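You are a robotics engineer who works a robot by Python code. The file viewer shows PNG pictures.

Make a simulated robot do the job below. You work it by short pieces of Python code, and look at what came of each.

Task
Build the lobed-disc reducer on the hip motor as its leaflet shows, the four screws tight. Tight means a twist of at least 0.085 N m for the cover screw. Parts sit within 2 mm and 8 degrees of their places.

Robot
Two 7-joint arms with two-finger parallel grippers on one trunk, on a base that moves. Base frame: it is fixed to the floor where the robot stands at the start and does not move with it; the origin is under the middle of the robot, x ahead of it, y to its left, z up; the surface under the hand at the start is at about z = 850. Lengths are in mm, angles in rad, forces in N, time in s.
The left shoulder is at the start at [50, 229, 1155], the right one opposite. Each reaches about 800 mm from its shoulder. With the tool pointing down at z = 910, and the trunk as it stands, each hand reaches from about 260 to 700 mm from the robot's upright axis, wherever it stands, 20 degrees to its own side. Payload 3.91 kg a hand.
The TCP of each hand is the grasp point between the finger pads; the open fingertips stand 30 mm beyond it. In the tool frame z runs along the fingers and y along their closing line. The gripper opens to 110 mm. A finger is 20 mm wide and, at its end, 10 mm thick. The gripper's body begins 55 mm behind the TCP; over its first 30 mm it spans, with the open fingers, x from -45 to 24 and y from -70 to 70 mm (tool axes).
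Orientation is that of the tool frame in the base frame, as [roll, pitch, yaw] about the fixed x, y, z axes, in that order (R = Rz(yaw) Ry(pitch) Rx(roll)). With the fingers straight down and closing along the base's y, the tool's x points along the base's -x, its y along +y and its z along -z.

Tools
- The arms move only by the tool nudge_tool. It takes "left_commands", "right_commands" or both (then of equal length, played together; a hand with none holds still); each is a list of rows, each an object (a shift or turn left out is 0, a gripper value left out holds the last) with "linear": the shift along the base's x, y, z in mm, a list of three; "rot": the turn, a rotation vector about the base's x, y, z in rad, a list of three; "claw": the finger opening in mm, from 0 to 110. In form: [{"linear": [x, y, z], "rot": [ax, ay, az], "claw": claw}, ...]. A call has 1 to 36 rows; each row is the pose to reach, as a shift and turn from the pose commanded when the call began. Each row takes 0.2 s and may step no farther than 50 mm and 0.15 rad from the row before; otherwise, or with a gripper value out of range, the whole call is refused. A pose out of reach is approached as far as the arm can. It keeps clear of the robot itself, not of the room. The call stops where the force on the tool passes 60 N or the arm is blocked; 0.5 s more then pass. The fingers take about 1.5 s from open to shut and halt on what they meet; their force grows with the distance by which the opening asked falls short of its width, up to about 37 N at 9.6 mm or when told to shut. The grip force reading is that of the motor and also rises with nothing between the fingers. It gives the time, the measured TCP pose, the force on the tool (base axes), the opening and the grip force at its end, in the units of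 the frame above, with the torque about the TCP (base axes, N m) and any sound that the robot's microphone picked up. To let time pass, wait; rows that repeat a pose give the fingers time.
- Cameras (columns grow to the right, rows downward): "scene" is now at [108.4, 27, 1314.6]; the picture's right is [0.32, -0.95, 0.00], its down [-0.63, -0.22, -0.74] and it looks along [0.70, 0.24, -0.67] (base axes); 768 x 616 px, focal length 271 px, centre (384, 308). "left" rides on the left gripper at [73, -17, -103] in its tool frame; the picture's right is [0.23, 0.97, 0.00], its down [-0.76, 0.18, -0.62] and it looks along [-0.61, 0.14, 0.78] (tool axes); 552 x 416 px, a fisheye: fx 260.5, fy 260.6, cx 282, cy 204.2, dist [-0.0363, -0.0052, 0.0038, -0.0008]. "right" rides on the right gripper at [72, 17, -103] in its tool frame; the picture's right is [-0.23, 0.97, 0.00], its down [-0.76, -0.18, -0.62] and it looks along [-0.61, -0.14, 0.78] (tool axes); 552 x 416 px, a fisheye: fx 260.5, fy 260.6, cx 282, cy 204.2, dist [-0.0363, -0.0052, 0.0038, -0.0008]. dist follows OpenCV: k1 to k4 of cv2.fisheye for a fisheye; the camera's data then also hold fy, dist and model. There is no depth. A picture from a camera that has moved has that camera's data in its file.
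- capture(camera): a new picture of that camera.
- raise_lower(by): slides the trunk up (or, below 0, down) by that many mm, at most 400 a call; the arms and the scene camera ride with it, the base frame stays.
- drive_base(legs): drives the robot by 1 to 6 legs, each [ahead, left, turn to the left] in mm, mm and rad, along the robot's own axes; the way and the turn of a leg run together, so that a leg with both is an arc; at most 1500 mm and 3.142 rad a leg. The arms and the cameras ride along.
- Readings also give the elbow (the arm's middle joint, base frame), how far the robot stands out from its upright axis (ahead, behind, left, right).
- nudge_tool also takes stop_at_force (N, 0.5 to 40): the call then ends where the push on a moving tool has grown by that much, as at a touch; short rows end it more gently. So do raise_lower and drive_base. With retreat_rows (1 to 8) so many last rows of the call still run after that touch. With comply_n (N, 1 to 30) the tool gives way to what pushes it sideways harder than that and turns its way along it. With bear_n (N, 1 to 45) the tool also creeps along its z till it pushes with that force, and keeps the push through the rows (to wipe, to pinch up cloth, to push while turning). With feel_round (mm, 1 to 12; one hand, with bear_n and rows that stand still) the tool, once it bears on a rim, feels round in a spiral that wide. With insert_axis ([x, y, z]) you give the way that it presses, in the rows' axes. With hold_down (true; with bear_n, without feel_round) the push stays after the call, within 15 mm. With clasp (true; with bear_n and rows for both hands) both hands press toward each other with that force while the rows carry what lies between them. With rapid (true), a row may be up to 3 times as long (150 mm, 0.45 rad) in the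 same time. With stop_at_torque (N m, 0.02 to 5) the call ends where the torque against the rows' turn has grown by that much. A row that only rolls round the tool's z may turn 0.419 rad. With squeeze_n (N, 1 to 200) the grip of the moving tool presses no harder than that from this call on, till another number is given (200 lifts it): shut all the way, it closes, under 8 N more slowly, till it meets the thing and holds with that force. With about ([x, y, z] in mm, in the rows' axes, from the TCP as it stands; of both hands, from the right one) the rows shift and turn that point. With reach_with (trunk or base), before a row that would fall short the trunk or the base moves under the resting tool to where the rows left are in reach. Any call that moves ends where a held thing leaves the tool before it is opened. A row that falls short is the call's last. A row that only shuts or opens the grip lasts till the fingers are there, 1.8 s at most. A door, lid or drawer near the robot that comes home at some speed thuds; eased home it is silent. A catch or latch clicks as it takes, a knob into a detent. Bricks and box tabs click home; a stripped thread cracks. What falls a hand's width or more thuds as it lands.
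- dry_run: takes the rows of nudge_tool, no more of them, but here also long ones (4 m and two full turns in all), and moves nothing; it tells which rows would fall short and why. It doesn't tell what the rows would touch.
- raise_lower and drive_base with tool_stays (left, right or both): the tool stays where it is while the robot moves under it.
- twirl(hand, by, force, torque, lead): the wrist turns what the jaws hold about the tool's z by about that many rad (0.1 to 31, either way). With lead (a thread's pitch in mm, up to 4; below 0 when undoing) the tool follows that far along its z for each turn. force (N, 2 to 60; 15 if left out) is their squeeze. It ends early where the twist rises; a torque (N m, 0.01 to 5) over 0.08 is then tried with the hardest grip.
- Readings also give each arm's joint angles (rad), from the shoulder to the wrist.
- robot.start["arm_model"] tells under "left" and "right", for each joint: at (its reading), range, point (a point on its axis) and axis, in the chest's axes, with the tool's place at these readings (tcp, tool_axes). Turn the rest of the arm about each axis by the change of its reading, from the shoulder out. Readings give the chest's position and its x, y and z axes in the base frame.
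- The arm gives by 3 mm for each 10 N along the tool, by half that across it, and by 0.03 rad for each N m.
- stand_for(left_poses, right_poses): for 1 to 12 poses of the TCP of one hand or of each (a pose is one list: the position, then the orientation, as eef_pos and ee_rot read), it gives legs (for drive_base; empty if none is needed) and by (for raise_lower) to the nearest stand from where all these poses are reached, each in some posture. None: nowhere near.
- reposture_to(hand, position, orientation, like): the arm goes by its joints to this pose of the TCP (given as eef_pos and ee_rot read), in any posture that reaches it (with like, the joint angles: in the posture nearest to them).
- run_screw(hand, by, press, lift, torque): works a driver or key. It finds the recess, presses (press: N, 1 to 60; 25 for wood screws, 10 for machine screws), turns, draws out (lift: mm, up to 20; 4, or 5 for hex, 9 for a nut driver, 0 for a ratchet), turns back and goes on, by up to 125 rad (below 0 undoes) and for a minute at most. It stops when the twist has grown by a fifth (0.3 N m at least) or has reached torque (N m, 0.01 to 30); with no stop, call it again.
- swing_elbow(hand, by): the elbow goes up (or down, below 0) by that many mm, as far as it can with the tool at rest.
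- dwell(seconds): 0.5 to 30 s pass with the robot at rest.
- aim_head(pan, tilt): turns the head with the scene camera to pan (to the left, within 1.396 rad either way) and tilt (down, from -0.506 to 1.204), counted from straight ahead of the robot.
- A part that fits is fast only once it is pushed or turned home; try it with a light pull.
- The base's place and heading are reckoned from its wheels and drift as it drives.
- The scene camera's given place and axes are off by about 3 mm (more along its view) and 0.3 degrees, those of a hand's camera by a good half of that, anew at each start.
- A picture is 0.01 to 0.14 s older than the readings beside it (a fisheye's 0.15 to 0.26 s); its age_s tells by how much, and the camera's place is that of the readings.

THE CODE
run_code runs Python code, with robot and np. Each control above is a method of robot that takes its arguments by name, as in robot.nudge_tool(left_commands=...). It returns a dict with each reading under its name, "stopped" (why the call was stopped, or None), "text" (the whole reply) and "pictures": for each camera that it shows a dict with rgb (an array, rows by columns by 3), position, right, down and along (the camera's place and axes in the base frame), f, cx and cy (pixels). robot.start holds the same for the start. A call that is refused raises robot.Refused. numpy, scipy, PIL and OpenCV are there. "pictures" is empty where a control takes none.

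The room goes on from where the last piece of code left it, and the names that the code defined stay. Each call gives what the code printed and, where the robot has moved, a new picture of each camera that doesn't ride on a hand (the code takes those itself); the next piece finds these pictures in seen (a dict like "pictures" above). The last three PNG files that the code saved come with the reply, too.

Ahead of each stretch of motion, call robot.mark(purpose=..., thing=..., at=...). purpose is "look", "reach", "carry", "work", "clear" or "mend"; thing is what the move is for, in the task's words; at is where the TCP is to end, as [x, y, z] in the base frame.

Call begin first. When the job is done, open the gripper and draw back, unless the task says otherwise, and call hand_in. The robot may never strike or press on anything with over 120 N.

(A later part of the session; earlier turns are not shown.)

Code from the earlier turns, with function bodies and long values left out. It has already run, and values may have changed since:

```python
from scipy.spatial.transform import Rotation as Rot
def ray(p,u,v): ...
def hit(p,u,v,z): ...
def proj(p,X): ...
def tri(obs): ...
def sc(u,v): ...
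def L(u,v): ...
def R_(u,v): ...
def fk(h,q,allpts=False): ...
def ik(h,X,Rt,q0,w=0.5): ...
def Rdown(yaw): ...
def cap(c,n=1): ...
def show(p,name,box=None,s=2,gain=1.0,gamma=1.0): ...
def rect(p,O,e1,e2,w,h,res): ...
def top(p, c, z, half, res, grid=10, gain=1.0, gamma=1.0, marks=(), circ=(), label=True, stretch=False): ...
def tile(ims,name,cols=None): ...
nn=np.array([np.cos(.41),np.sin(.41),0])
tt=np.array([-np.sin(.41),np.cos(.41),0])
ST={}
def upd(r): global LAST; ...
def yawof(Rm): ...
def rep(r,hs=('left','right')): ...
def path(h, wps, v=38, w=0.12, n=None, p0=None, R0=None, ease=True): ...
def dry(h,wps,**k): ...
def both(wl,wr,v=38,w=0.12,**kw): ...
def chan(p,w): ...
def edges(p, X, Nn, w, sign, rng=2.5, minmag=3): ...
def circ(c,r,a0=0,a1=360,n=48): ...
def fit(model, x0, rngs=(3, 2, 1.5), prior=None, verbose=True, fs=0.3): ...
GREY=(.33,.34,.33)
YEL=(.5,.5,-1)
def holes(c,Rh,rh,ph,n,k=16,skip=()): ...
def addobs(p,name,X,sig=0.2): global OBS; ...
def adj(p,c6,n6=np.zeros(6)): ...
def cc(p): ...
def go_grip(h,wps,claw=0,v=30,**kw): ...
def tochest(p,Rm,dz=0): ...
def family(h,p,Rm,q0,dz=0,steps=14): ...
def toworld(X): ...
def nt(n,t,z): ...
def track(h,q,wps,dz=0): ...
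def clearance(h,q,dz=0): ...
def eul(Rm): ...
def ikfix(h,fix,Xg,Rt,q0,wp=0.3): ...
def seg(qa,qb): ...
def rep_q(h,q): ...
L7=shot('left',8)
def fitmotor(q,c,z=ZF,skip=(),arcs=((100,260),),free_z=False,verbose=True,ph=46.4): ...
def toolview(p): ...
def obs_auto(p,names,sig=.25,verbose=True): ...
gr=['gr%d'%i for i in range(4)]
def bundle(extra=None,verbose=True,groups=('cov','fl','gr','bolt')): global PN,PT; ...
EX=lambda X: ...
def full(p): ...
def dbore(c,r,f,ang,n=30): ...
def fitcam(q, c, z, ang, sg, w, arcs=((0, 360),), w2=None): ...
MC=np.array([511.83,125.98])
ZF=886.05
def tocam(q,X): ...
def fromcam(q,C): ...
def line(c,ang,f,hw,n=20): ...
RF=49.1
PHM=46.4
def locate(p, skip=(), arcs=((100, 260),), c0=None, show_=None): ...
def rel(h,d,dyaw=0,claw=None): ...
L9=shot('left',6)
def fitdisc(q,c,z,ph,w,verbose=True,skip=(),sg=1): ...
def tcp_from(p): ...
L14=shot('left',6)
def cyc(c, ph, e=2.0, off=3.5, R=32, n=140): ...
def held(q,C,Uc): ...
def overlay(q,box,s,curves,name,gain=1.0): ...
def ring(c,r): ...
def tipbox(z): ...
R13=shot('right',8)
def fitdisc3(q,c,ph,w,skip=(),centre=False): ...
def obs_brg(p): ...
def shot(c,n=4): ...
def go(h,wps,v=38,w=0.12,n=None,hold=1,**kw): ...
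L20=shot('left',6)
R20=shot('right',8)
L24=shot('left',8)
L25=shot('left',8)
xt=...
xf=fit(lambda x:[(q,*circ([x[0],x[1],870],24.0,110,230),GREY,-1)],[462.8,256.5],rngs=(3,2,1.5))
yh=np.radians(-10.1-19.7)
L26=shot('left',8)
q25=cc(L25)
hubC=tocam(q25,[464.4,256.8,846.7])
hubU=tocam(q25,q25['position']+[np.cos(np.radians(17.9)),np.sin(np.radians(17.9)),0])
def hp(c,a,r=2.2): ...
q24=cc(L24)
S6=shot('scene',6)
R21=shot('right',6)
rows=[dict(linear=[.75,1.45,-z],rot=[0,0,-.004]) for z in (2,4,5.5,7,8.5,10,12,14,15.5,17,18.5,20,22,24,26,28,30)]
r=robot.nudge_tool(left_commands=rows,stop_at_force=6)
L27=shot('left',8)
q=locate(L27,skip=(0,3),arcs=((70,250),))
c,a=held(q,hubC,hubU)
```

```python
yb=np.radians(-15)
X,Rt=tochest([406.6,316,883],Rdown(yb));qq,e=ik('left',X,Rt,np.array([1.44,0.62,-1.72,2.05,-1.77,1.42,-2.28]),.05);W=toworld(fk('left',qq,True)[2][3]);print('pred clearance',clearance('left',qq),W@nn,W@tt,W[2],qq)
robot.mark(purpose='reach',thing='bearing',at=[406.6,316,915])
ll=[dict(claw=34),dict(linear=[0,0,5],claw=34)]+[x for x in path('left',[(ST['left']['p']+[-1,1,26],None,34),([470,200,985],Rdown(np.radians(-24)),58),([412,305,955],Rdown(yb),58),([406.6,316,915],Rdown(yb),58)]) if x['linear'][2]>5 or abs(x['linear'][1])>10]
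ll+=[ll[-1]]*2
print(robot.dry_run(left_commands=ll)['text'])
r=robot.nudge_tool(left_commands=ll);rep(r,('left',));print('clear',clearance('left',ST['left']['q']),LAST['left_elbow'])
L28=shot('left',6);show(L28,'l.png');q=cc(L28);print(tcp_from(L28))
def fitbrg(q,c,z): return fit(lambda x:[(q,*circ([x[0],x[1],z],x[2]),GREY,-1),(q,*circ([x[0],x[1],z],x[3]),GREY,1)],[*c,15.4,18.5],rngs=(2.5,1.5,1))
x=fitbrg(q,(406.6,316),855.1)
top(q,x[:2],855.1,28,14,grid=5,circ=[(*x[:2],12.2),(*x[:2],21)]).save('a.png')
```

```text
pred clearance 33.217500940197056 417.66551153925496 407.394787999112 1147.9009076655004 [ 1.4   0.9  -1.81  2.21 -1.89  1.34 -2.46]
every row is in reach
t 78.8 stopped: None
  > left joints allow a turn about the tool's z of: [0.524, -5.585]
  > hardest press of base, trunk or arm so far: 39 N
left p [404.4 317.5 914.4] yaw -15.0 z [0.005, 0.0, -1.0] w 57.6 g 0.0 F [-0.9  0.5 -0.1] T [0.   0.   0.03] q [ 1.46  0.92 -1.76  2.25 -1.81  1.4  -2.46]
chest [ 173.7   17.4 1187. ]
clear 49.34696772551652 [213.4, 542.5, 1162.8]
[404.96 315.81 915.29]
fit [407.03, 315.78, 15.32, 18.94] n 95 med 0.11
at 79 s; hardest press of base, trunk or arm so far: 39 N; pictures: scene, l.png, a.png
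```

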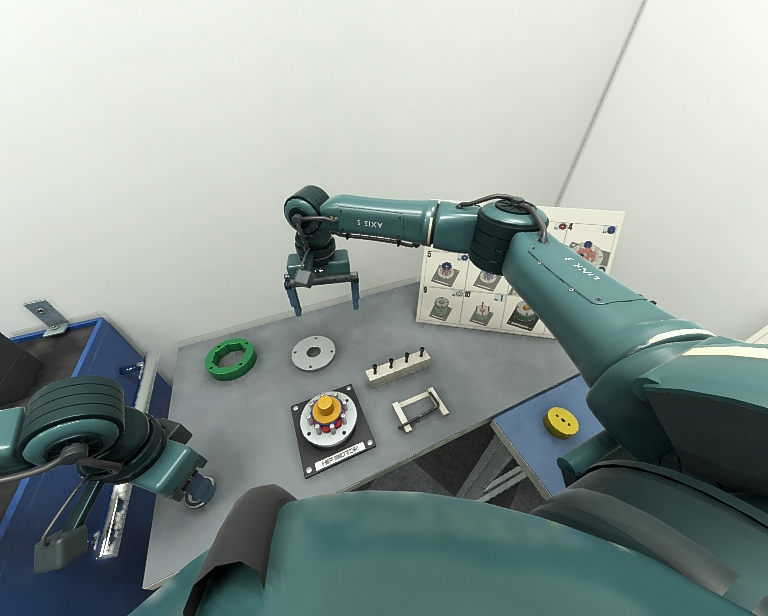

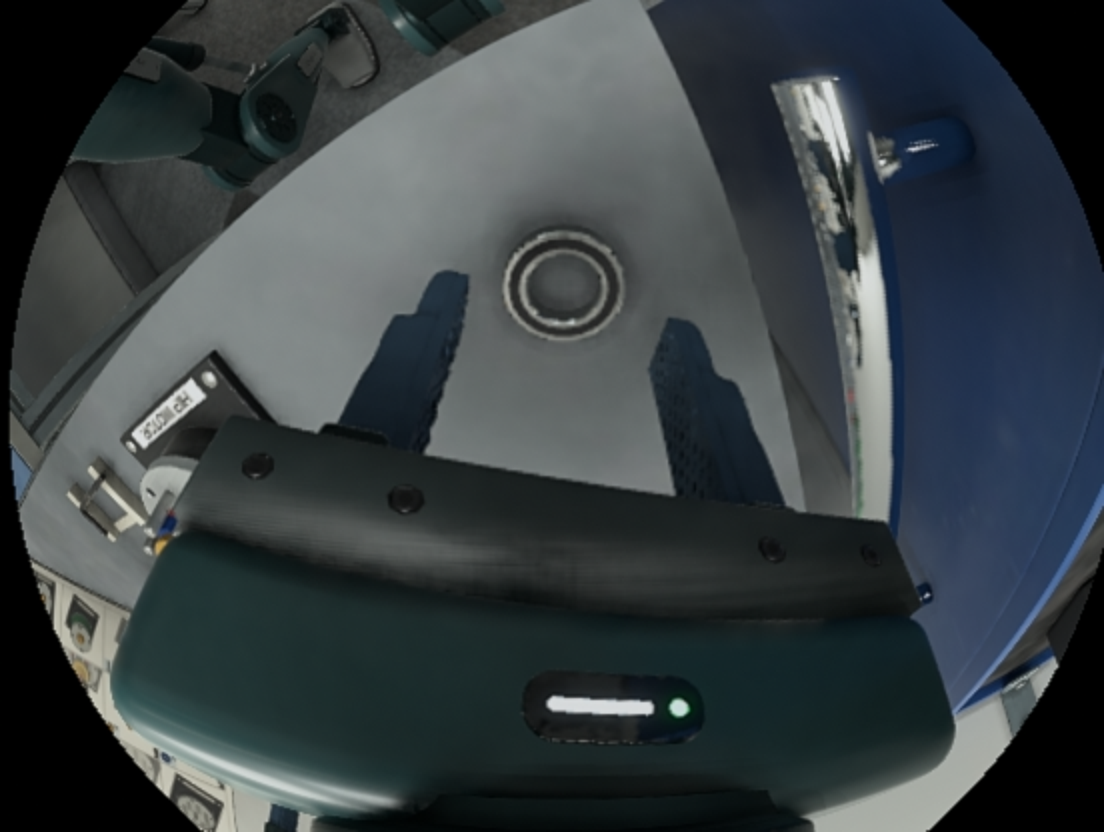

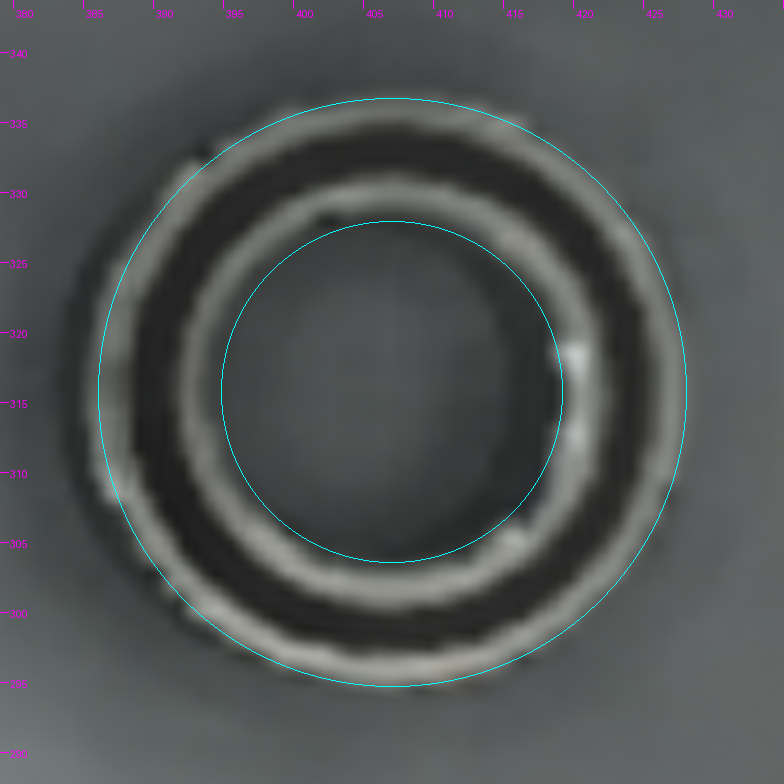

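```python
cur=(tcp_from(L28)*2+ST['left']['p'])/3;d=np.array([407,315.8,883.8])-cur
robot.mark(purpose='reach',thing='bearing',at=[407,315.8,883.8])
rows=path('left',[(ST['left']['p']+d,Rdown(yb),52)],v=15);rows+=[dict(rows[-1]),dict(rows[-1],claw=0),dict(rows[-1],claw=0)]
r=robot.nudge_tool(left_commands=rows);rep(r,('left',));print('clear',clearance('left',ST['left']['q']))
L29=shot('left',6);q=cc(L29);x=fitbrg(q,(407,315.8),855.1);print(tcp_from(L29))
brC=tocam(q,[x[0],x[1],855.1])
assert 39<ST['left']['w']<44
off=np.r_[x[:2]-tcp_from(L29)[:2],0];tg=np.r_[MC,983]-off
robot.mark(purpose='carry',thing='bearing',at=tg.tolist())
go('left',[(ST['left']['p']+[4,-8,60],None,None),([475,195,995],Rdown(yb),None),(tg,Rdown(yb),None)],v=32,hold=2)
L30=shot('left',8);show(L30,'l.png',(170,30,410,230),5)
q=locate(L30,skip=(0,3),arcs=((90,250),));c=fromcam(q,brC);print(c)
x=fitbrg(q,c[:2],c[2])
```

```text
t 80.8 stopped: None
  > left joints allow a turn about the tool's z of: [0.524, -5.585]
  > hardest press of base, trunk or arm so far: 39 N
left p [408.2 315.7 882. ] yaw -15.0 z [-0.003, -0.001, -1.0] w 40.6 g 36.6 F [ 1.9 -0.6  1. ] T [-0.01  0.01  0.  ] q [ 1.39  0.89 -1.79  2.2  -1.88  1.35 -2.47]
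chest [ 173.8   17.4 1186.9]
clear 30.681518308359514
fit [408.15, 316.56, 15.38, 19.05] n 96 med 0.1
[408.88 315.53 882.96]
t 83.8 stopped: None
  > left joints allow a turn about the tool's z of: [0.698, -5.236]
  > hardest press of base, trunk or arm so far: 39 N
left p [512.3 124.7 982.9] yaw -15.0 z [-0.0, 0.003, -1.0] w 40.6 g 36.5 F [-0.4 -0.9  0.5] T [-0.02  0.   -0.04] q [ 1.56  0.17 -1.61  1.83 -1.59  1.54 -2.16]
chest [ 174.2   16.  1189.1]
fit [510.06, 127.21, 886.53, 3.42, 46.44] n 89 med 0.1
[512.57 124.01 953.88]
fit [512.59, 124.01, 15.4, 19.06] n 96 med 0.11
at 84 s; hardest press of base, trunk or arm so far: 39 N; pictures: scene, l.png
```

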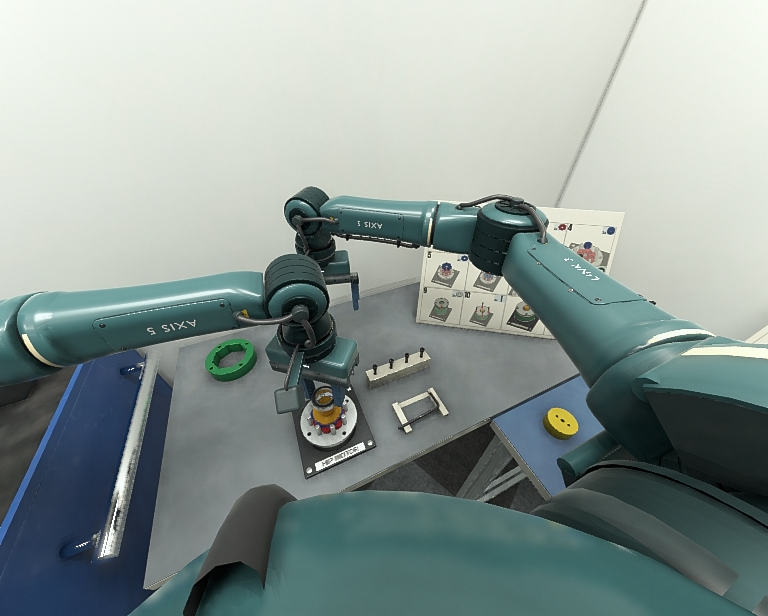

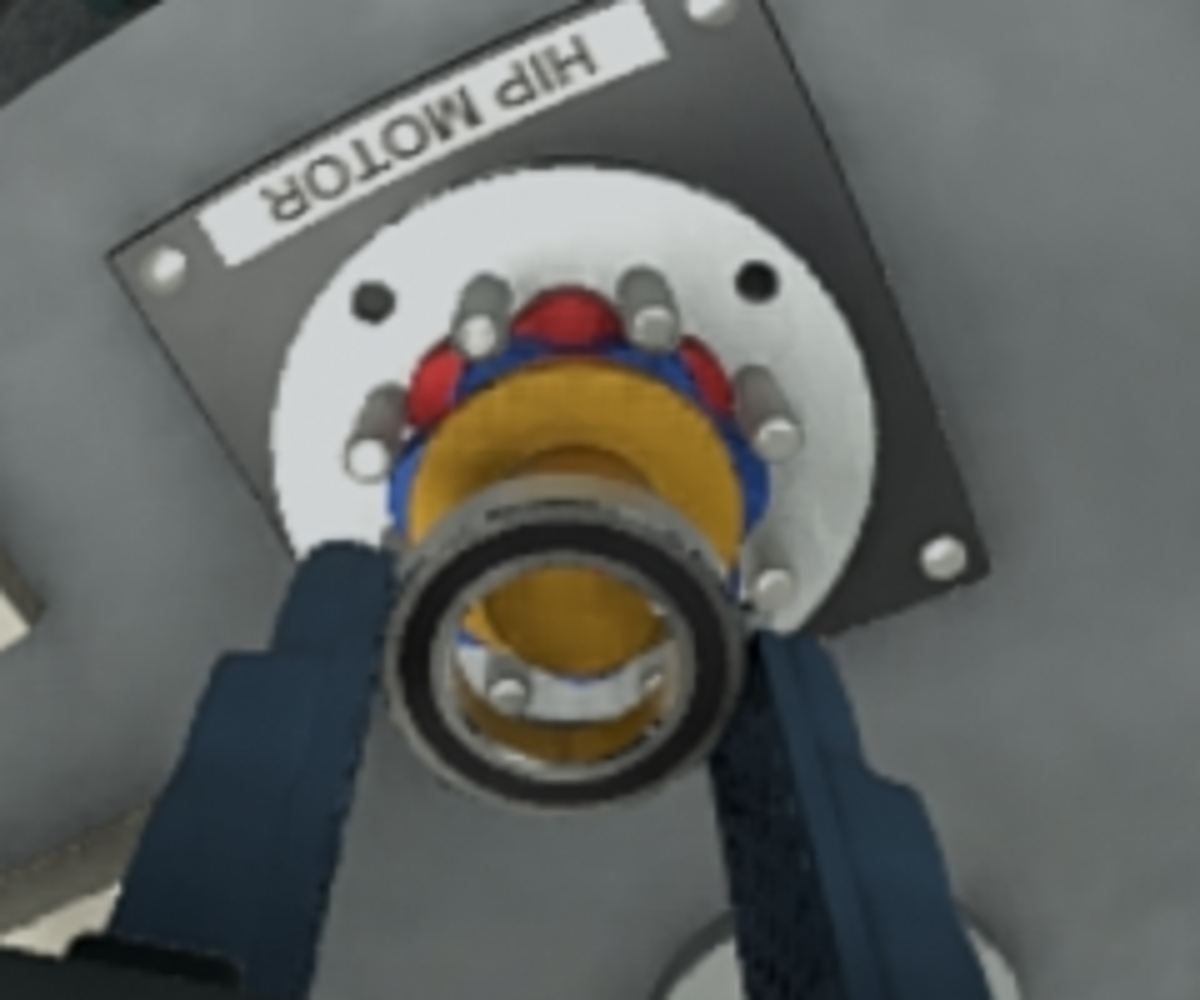

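```python
xh=fit(lambda x:[(q,*circ([x[0],x[1],912],24.0,105,235),YEL,-1)],[*MC],rngs=(2,1.5))
robot.mark(purpose='work',thing='bearing onto the output hub',at=[511.9,126.6,949])
rows=[dict(linear=[-.45,1.85,-z]) for z in (2,5,7,8.5,10,11.5,13,16,19,22,25,28,30,32,34,36,38)]
r=robot.nudge_tool(left_commands=rows,stop_at_force=8);rep(r,('left',))
L31=shot('left',8);show(L31,'l.png',(170,30,410,230),5)
q=locate(L31,skip=(0,3),arcs=((90,250),));c=fromcam(q,brC);print(c);x=fitbrg(q,c[:2],c[2])
```

```text
fit [510.83, 125.6] n 48 med 0.19
t 87.5 stopped: None
  > left joints allow a turn about the tool's z of: [0.698, -5.236]
  > hardest press of base, trunk or arm so far: 39 N
left p [511.5 127.3 947.4] yaw -15.0 z [0.002, 0.002, -1.0] w 40.6 g 37.2 F [2.2 0.  6. ] T [-0.06 -0.03  0.  ] q [ 1.5   0.17 -1.67  1.81 -1.67  1.49 -2.17]
chest [ 173.8   15.9 1189.3]
fit [511.47, 126.95, 886.9, 3.44, 46.52] n 89 med 0.11
[512.32 125.99 919.6 ]
fit [512.43, 125.97, 15.43, 19.09] n 69 med 0.11
at 88 s; hardest press of base, trunk or arm so far: 39 N; pictures: scene, l.png
```

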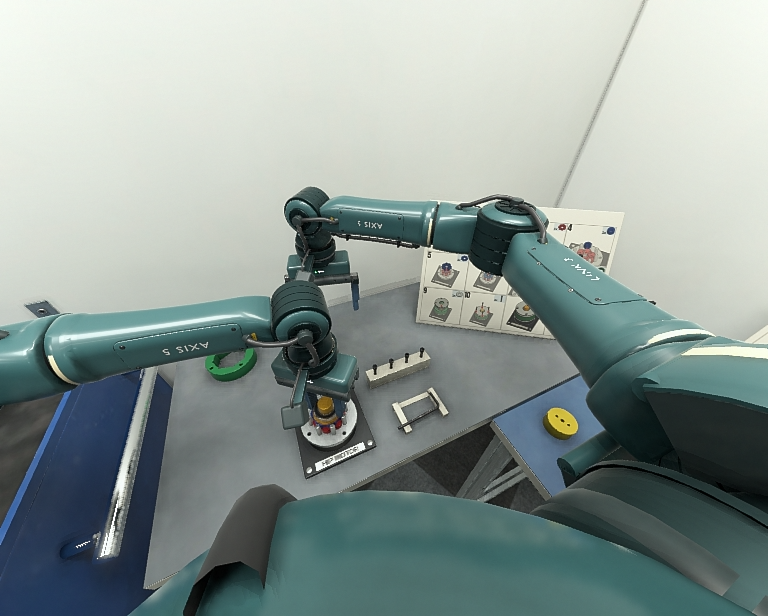

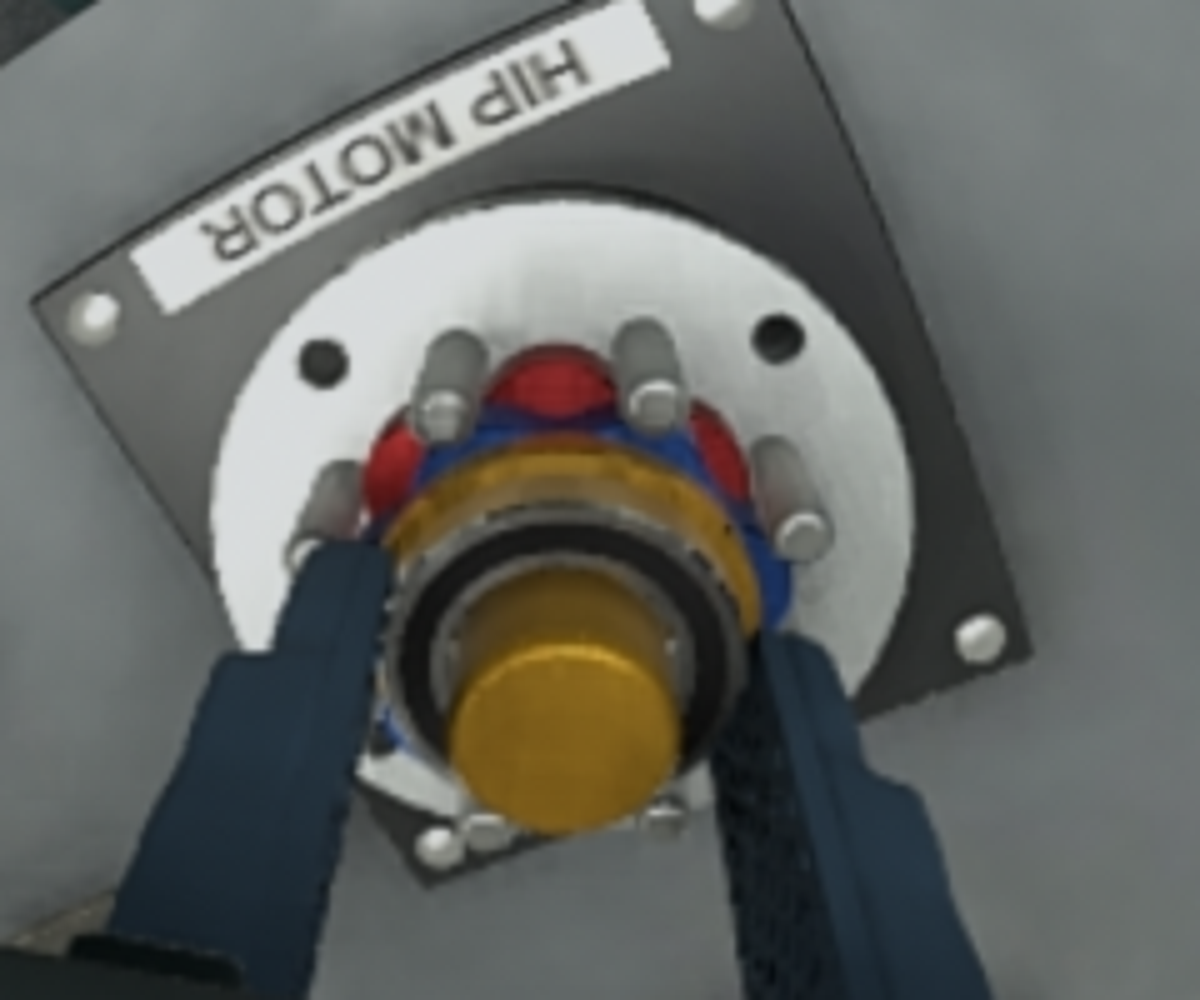

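```python
GC=np.mean([PT[n] for n in gr],0);print(GC)
yg=np.radians(0)
X,Rt=tochest([657.2,367,893],Rdown(yg));qq,e=ik('left',X,Rt,np.array([1.44,0.45,-1.72,1.3,-1.77,1.42,-2.5]),.05);W=toworld(fk('left',qq,True)[2][3]);print('pred clearance',clearance('left',qq),W@nn,W@tt,W[2],qq)
robot.mark(purpose='reach',thing='green ring',at=[657.2,367,935])
ll=[dict(linear=[0,0,2],claw=50),dict(linear=[0,0,8],claw=50)]+[x for x in path('left',[(ST['left']['p']+[0,2,32],None,50),([545,240,990],Rdown(np.radians(-8)),110),([645,360,965],Rdown(yg),110),([657.2,367,935],Rdown(yg),110)]) if x['linear'][2]>8 or abs(x['linear'][1])>10]
ll+=[ll[-1]]*2
print(robot.dry_run(left_commands=ll)['text'])
r=robot.nudge_tool(left_commands=ll);rep(r,('left',));print('clear',clearance('left',ST['left']['q']),LAST['left_elbow'])
L32=shot('left',6);show(L32,'l.png');q=cc(L32);print(tcp_from(L32))
def fitring(q,c,z,ph,skip=(),w=(0,1,0)): return fit(lambda x:[(q,*holes([x[0],x[1],z],x[4],x[2],x[3],4,k=24,skip=skip),w,1)],[*c,3.2,ph,41.7],rngs=(4,2,1.5,1.5))
x=fitring(q,GC[:2],873.3,54.1)
top(q,x[:2],873.3,55,9,grid=10,gain=1.4,circ=[(*x[:2],49)]+[(x[0]+32*np.cos(np.radians(x[3]+22.5+45*k)),x[1]+32*np.sin(np.radians(x[3]+22.5+45*k)),3.5) for k in range(8)]).save('a.png')
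```

```text
[656.96 367.88 873.76]
pred clearance 60.49309585975203 510.6426837959323 249.55481777807347 1137.6131594820222 [ 1.4   0.3  -1.63  1.   -1.65  1.39 -2.85]
every row is in reach
t 90.8 stopped: None
  > left joints allow a turn about the tool's z of: [0.175, -5.76]
  > hardest press of base, trunk or arm so far: 39 N
left p [657.  365.2 933.3] yaw -0.3 z [0.0, 0.0, -1.0] w 109.6 g 0.0 F [ 0.6 -0.4 -0.1] T [ 0.01  0.   -0.03] q [ 1.48  0.32 -1.63  1.05 -1.6   1.45 -2.83]
chest [ 174.1   15.9 1189.5]
clear 72.77637915626065 [368.9, 439.9, 1159.3]
[658.39 364.84 933.71]
fit [657.93, 367.49, 3.74, 54.4, 42.16] n 96 med 0.28
at 91 s; hardest press of base, trunk or arm so far: 39 N; pictures: scene, l.png, a.png
```

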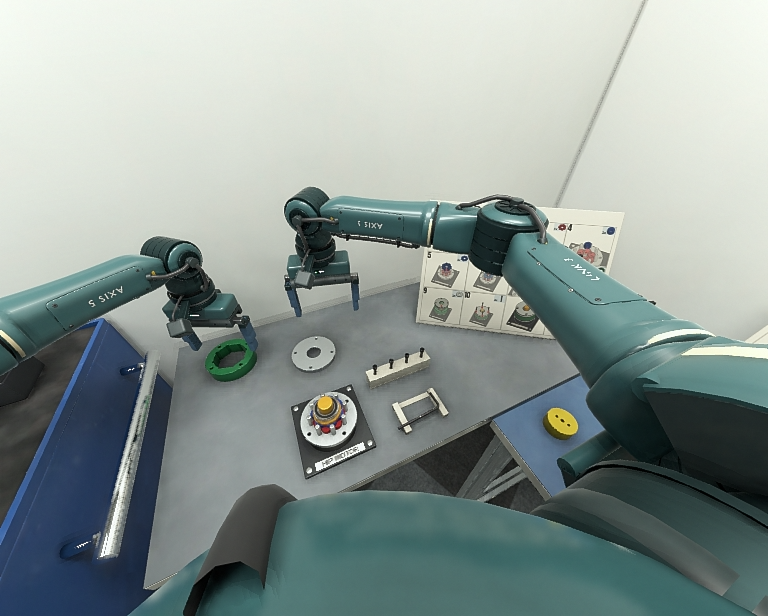

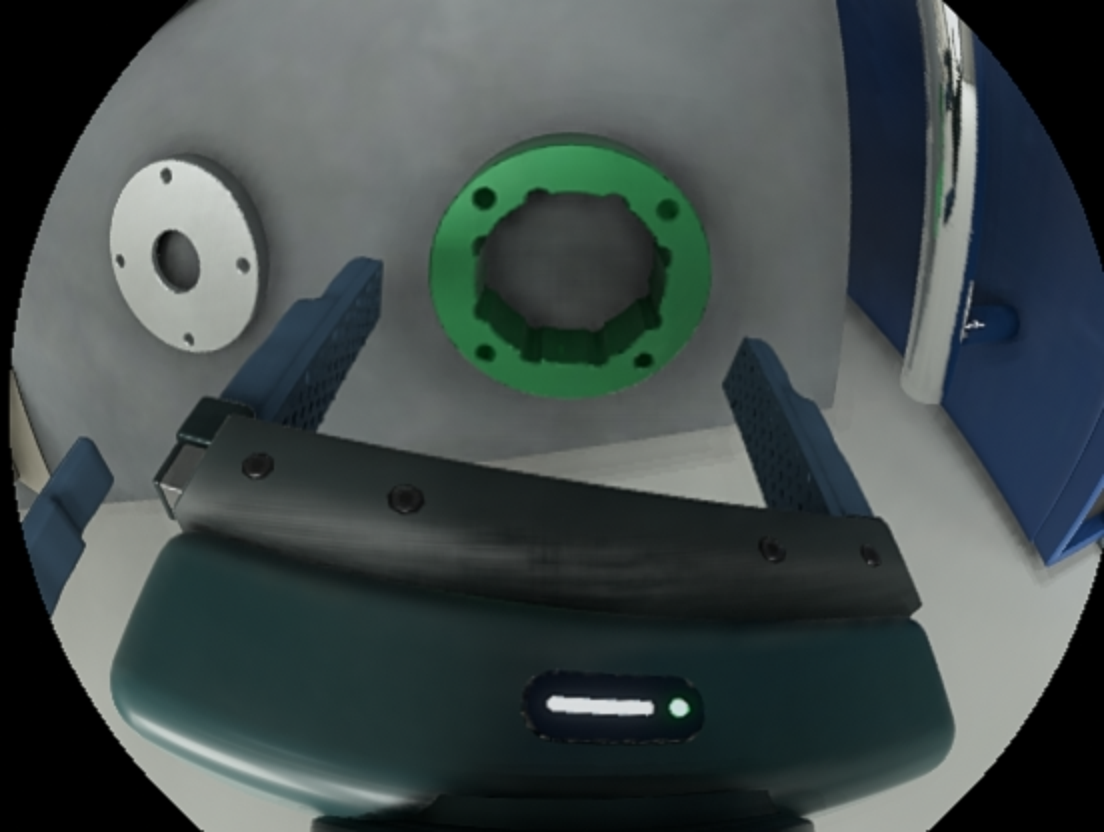

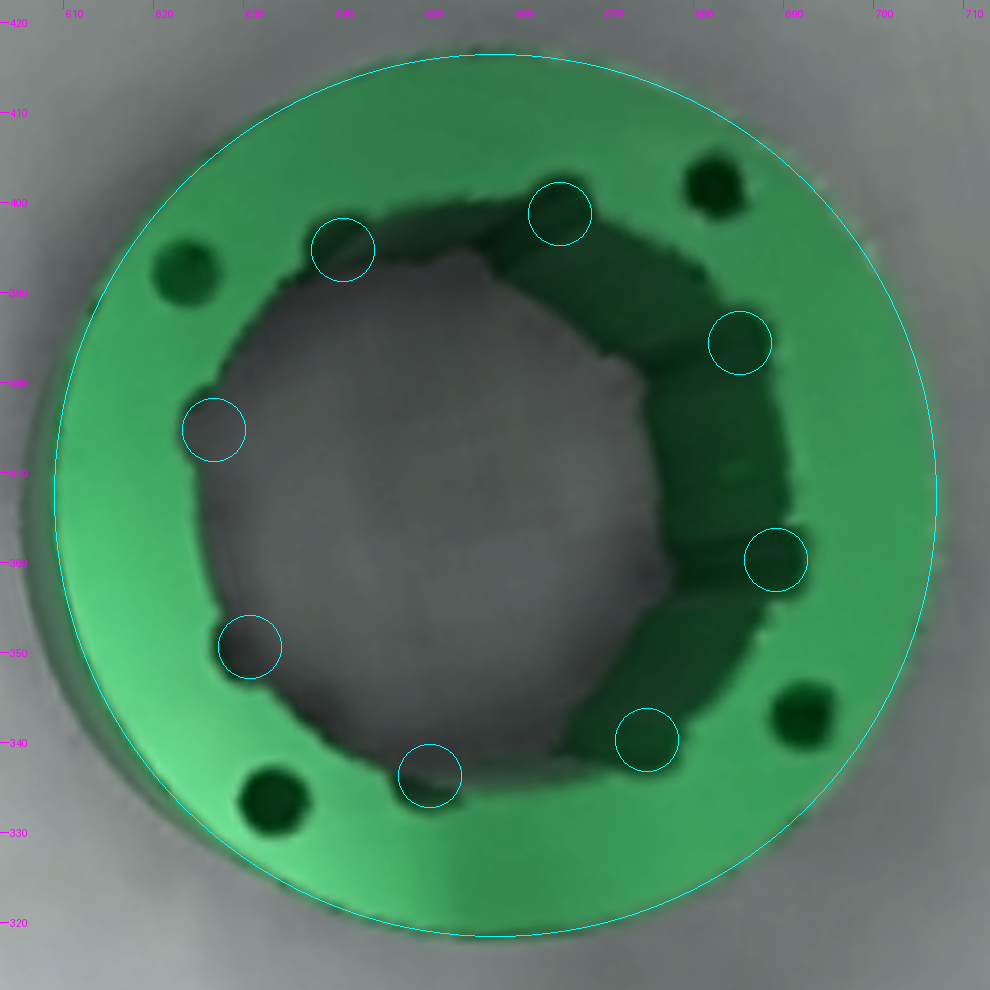

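```python
cur=(tcp_from(L32)*2+ST['left']['p'])/3;d=np.array([657.3,367.2,893])-cur
robot.mark(purpose='reach',thing='green ring',at=[657.3,367.2,893])
rows=path('left',[(ST['left']['p']+d*[1,1,.3],Rdown(0),110),(ST['left']['p']+d,Rdown(0),110)],v=15);rows+=[dict(rows[-1]),dict(rows[-1],claw=0),dict(rows[-1],claw=0)]
r=robot.nudge_tool(left_commands=rows);rep(r,('left',));print('clear',clearance('left',ST['left']['q']))
L33=shot('left',6);q=cc(L33);print(tcp_from(L33));show(L33,'l0.png')
def fitring3(q,c,ph,skip=(),w=(0,1,0),R=41.75): return fit(lambda x:[(q,*holes(x[:3],R,x[3],x[4],4,k=24,skip=skip),w,1)],[*c,3.4,ph],rngs=(4,2,1.5,1.5))
x=fitring(q,(657.3,367.2),874,54.3);x=fitring3(q,(657.3,367.2,874),54.3)
grC=tocam(q,x[:3]);grU=tocam(q,q['position']+[np.cos(np.radians(x[4])),np.sin(np.radians(x[4])),0]);grH=x[2]-846.7
assert 95<ST['left']['w']<101
yg=yawof(ST['left']['R'])+np.radians(PHM-x[4]);off=np.r_[x[:2]-tcp_from(L33)[:2],0];tg=np.r_[MC,990]-off
robot.mark(purpose='carry',thing='green ring',at=tg.tolist())
go('left',[(ST['left']['p']+[-10,-8,60],None,None),([545,255,1000],Rdown(yg),None),(tg+[0,15,10],Rdown(yg),None),(tg+[0,0,-12],Rdown(yg),None)],v=32,hold=2)
L34=shot('left',8);show(L34,'l.png')
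```

```text
t 93.1 stopped: None
  > left joints allow a turn about the tool's z of: [0.0, -5.76]
  > hardest press of base, trunk or arm so far: 39 N
left p [656.  369.6 891.8] yaw 0.0 z [0.001, -0.001, -1.0] w 97.4 g 37.1 F [-0.2  0.1 -0.6] T [ 0.08  0.1  -0.01] q [ 1.41  0.3  -1.65  1.   -1.63  1.38 -2.85]
chest [ 174.2   15.9 1189.5]
clear 61.17430098637723
[656.99 369.68 891.36]
fit [655.82, 370.16, 3.48, 53.99, 41.74] n 88 med 0.22
fit [655.85, 370.18, 873.93, 3.49, 53.98] n 88 med 0.23
t 96.4 stopped: None
  > left joints allow a turn about the tool's z of: [0.873, -5.061]
  > hardest press of base, trunk or arm so far: 39 N
left p [513.3 125.3 980.1] yaw -7.2 z [-0.002, -0.0, -1.0] w 97.4 g 36.4 F [-0.5  0.  -2.7] T [0.   0.01 0.01] q [ 1.57  0.17 -1.63  1.82 -1.58  1.51 -2.04]
chest [ 174.3   16.  1188.6]
at 96 s; hardest press of base, trunk or arm so far: 39 N; pictures: scene, l0.png, l.png
```

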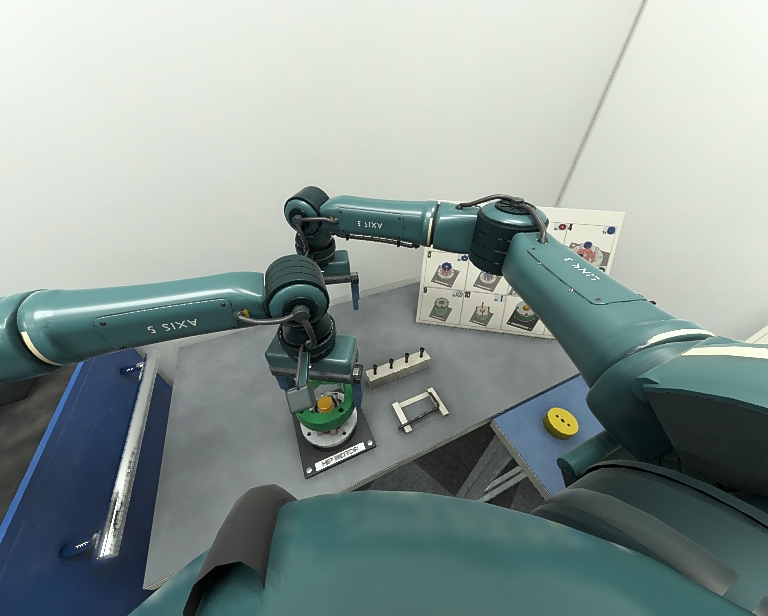

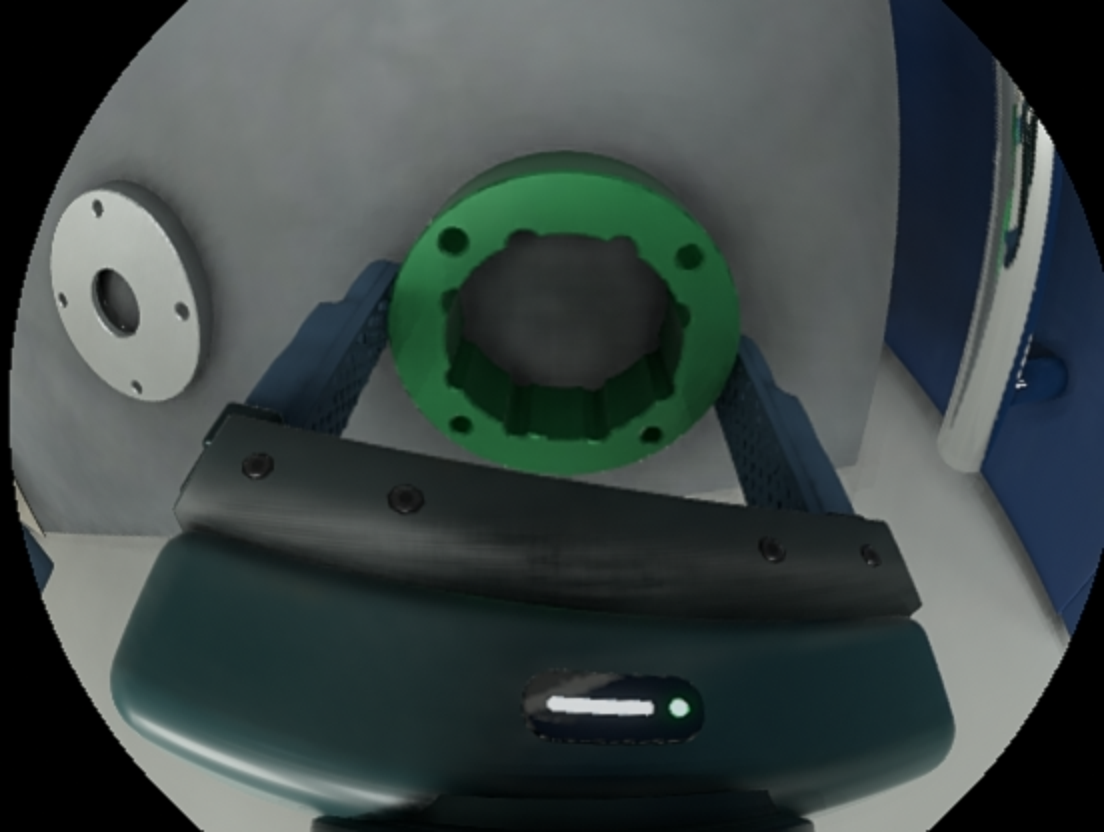

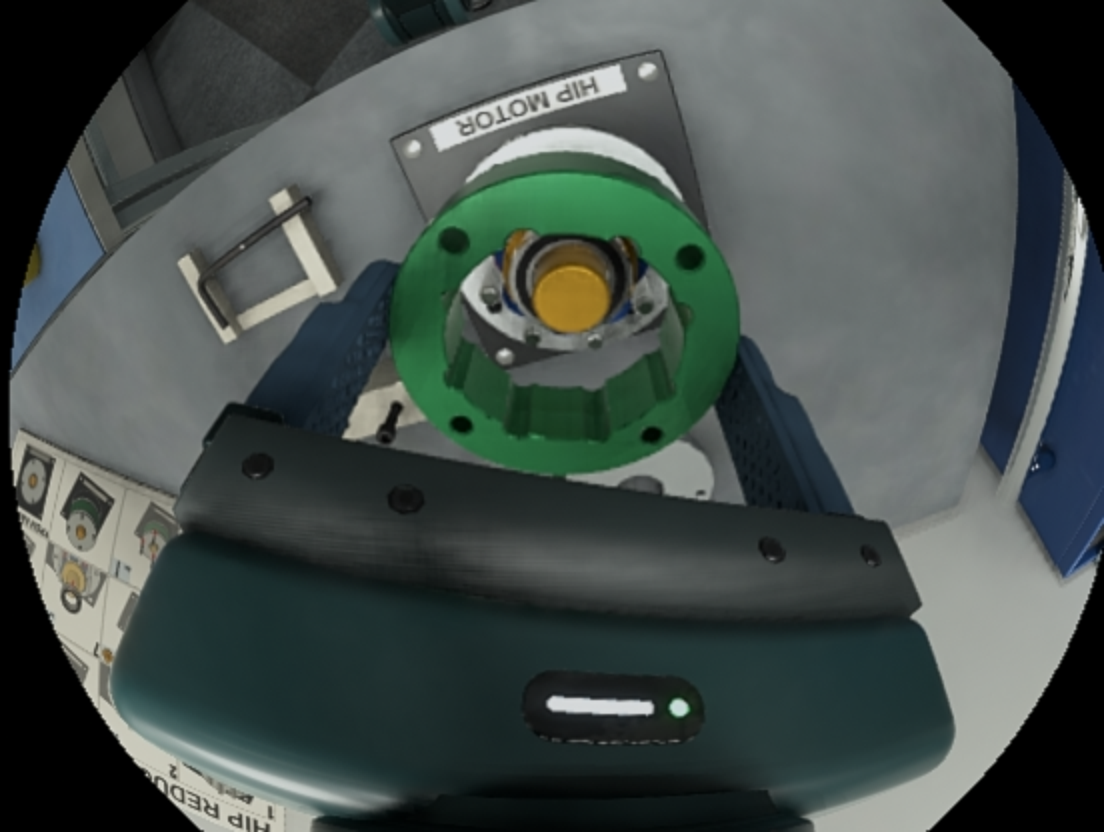

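```python
LOC={}
for nm,p,arcs in (('L7',L7,((100,260),)),('L9',L9,((100,260),)),('L20',L20,((30,250),)),('L27',L27,((70,250),)),('L30',L30,((90,250),)),('L31',L31,((90,250),)),('R13',R13,((95,260),)),('R20',R20,((90,250),))):
    LOC[nm]=locate(p,skip=(0,3),arcs=arcs)
tile([top(LOC[n],(500,122),853,95,3.6,grid=20) for n in ('L7','L20','L30','R20')],'a.png',2)
```

```text
fit [512.38, 127.06, 887.51, 3.38, 46.45] n 89 med 0.1
fit [512.25, 127.68, 886.66, 3.45, 46.47] n 89 med 0.1
fit [511.06, 127.16, 885.94, 3.4, 46.61] n 89 med 0.18
fit [511.68, 127.64, 885.88, 3.36, 46.41] n 89 med 0.11
fit [510.06, 127.21, 886.53, 3.42, 46.44] n 89 med 0.1
fit [511.47, 126.95, 886.9, 3.44, 46.52] n 89 med 0.11
fit [512.93, 127.19, 887.24, 3.16, 46.58] n 89 med 0.1
fit [511.58, 126.72, 886.6, 3.16, 46.54] n 89 med 0.18
at 96 s; hardest press of base, trunk or arm so far: 39 N; pictures: a.png
```

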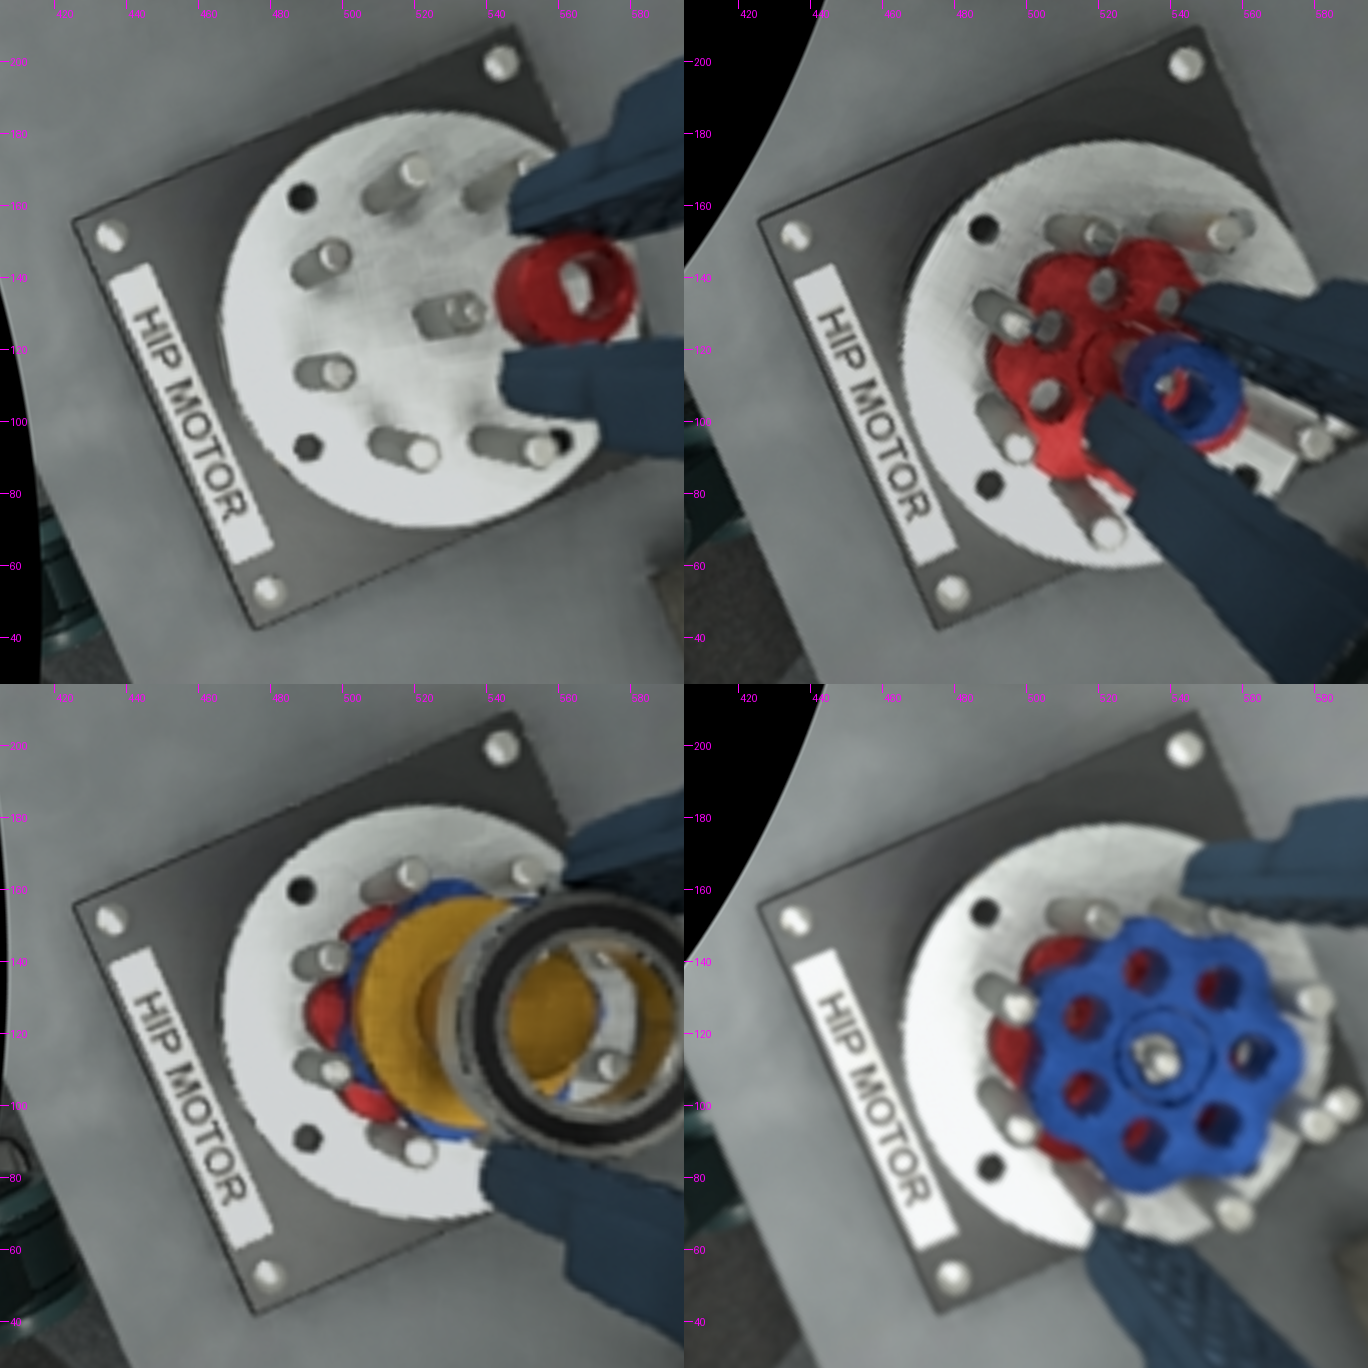

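```python
def mframe(c,ph):
    a=np.radians(ph-22.5);A_=np.array([np.cos(a),np.sin(a),0]);B_=np.array([-np.sin(a),np.cos(a),0]);return A_,B_
def label(c,ph,g):
    A_,B_=mframe(c,ph);O_=np.array([c[0],c[1],c[2]-ZF+g[4]]);a0,a1,b0,b1=g[:4];X=[];N=[]
    for s in np.linspace(b0+2,b1-2,24): X+=[O_+a0*A_+s*B_,O_+a1*A_+s*B_];N+=[-A_,A_]
    for s in np.linspace(a0+2,a1-2,10): X+=[O_+s*A_+b0*B_,O_+s*A_+b1*B_];N+=[-B_,B_]
    return np.array(X),np.array(N)
def bolts(c,ph,g,which):
    A_,B_=mframe(c,ph);O_=np.array([c[0],c[1],c[2]-ZF+g[4]]);X=[];N=[]
    for i in which:
        x_,n_=circ(O_+(g[0] if i<2 else g[1])*A_+(g[2] if i%2==0 else -g[2])*B_,g[3],n=16);X.append(x_);N.append(n_)
    return np.vstack(X),np.vstack(N)
M3=np.r_[MC,ZF]
GL=fit(lambda g:[(q_,*label(M3,PHM,g),GREY,-1) for q_ in LOC.values()],[-65,-53,-43.5,43.5,853])
GB=fit(lambda g:[(q_,*bolts(M3,PHM,g,(0,1,2)),GREY,-1) for q_ in LOC.values()],[-59,58.5,53.7,4.3,854])
def locate2(p,which=(0,1),arcs=(),lab=True,q=None):
    q=cc(p) if q is None else q
    def m(x): return ([(q,*label(x[:3],x[3],GL),GREY,-1)] if lab else [])+([(q,*bolts(x[:3],x[3],GB,which),GREY,-1)] if which else [])+[(q,*circ(x[:3],RF,*a,n=40),GREY,-1) for a in arcs]
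    x=fit(m,[*M3,PHM],rngs=(4,2.5,1.5,1.5),prior=lambda y:np.array([(y[2]-ZF)*.3]))
    Rz=Rot.from_euler('z',np.radians(PHM-x[3])).as_matrix()
    q2=dict(q);q2.update(position=M3+Rz@(q['position']-x[:3]),right=Rz@q['right'],down=Rz@q['down'],along=Rz@q['along']);return q2
for n,p in (('L30',L30),('L27',L27),('R13',R13)):
    q2=locate2(p,(0,1,2),((130,220),));print(n,q2['position']-LOC[n]['position'])
q=locate2(L34,(0,1,3),((125,215),));c,a=held(q,grC,grU);print(c,a,'target',MC,PHM,'bottom',c[2]-grH)
x=fitring3(q,c,a)
fit(lambda x:[(q,*circ([x[0],x[1],935.5],x[2],-80,80),YEL,-1),(q,*circ([x[0],x[1],935.5],x[2],100,260),GREY,-1)],[*MC,11.7])
```

```text
fit [-65.1, -52.69, -43.01, 42.89, 854.33] n 544 med 0.1
fit [-58.88, 58.4, 53.7, 4.35, 854.99] n 343 med 0.21
fit [510.04, 127.18, 886.95, 46.36] n 145 med 0.13
L30 [ 0.03 -0.06 -0.42]
fit [511.72, 127.71, 886.01, 46.46] n 155 med 0.1
L27 [-0.03 -0.02 -0.13]
fit [512.94, 127.26, 887.3, 46.63] n 144 med 0.11
R13 [-0.01 -0.01 -0.06]
fit [513.75, 127.53, 886.2, 46.49] n 151 med 0.11
[512.66 123.96 962.27] 46.58317758352453 target [511.83 125.98] 46.4 bottom 935.0435907431994
fit [512.64, 124.19, 962.36, 3.47, 46.71] n 91 med 0.22
fit [511.47, 126.21, 11.68] n 94 med 0.19
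at 96 s; hardest press of base, trunk or arm so far: 39 N; pictures: none, as the robot has not moved
```

```python
go('left',[rel('left',[-.8,1.85,-10],-.25),rel('left',[-.8,1.85,-21],-.25)],v=10,hold=2)
L35=shot('left',8);show(L35,'l.png')
q=locate2(L35,(0,1),((140,200),));c,a=held(q,grC,grU);print(c,a,'target',MC,PHM,'bottom',c[2]-grH)
x=fitring3(q,c,a)
fit(lambda x:[(q,*circ([x[0],x[1],935.5],x[2],-80,80),YEL,-1),(q,*circ([x[0],x[1],935.5],x[2],100,260),GREY,-1)],[*MC,11.7])
```

```text
t 97.7 stopped: None
  > left joints allow a turn about the tool's z of: [0.873, -5.061]
  > hardest press of base, trunk or arm so far: 39 N
left p [512.6 125.5 956.7] yaw -7.7 z [-0.002, 0.003, -1.0] w 97.4 g 37.1 F [-0.8  2.1 -1.5] T [ 0.08  0.02 -0.01] q [ 1.54  0.17 -1.67  1.81 -1.63  1.49 -2.04]
chest [ 174.2   16.  1188.6]
fit [511.41, 127.85, 886.23, 46.38] n 138 med 0.11
[512.58 124.32 939.83] 46.124357130060105 target [511.83 125.98] 46.4 bottom 912.5991268758095
fit [512.18, 124.61, 940.42, 3.49, 46.18] n 89 med 0.2
fit [511.77, 125.86, 11.76] n 94 med 0.1
at 98 s; hardest press of base, trunk or arm so far: 39 N; pictures: scene, l.png
```

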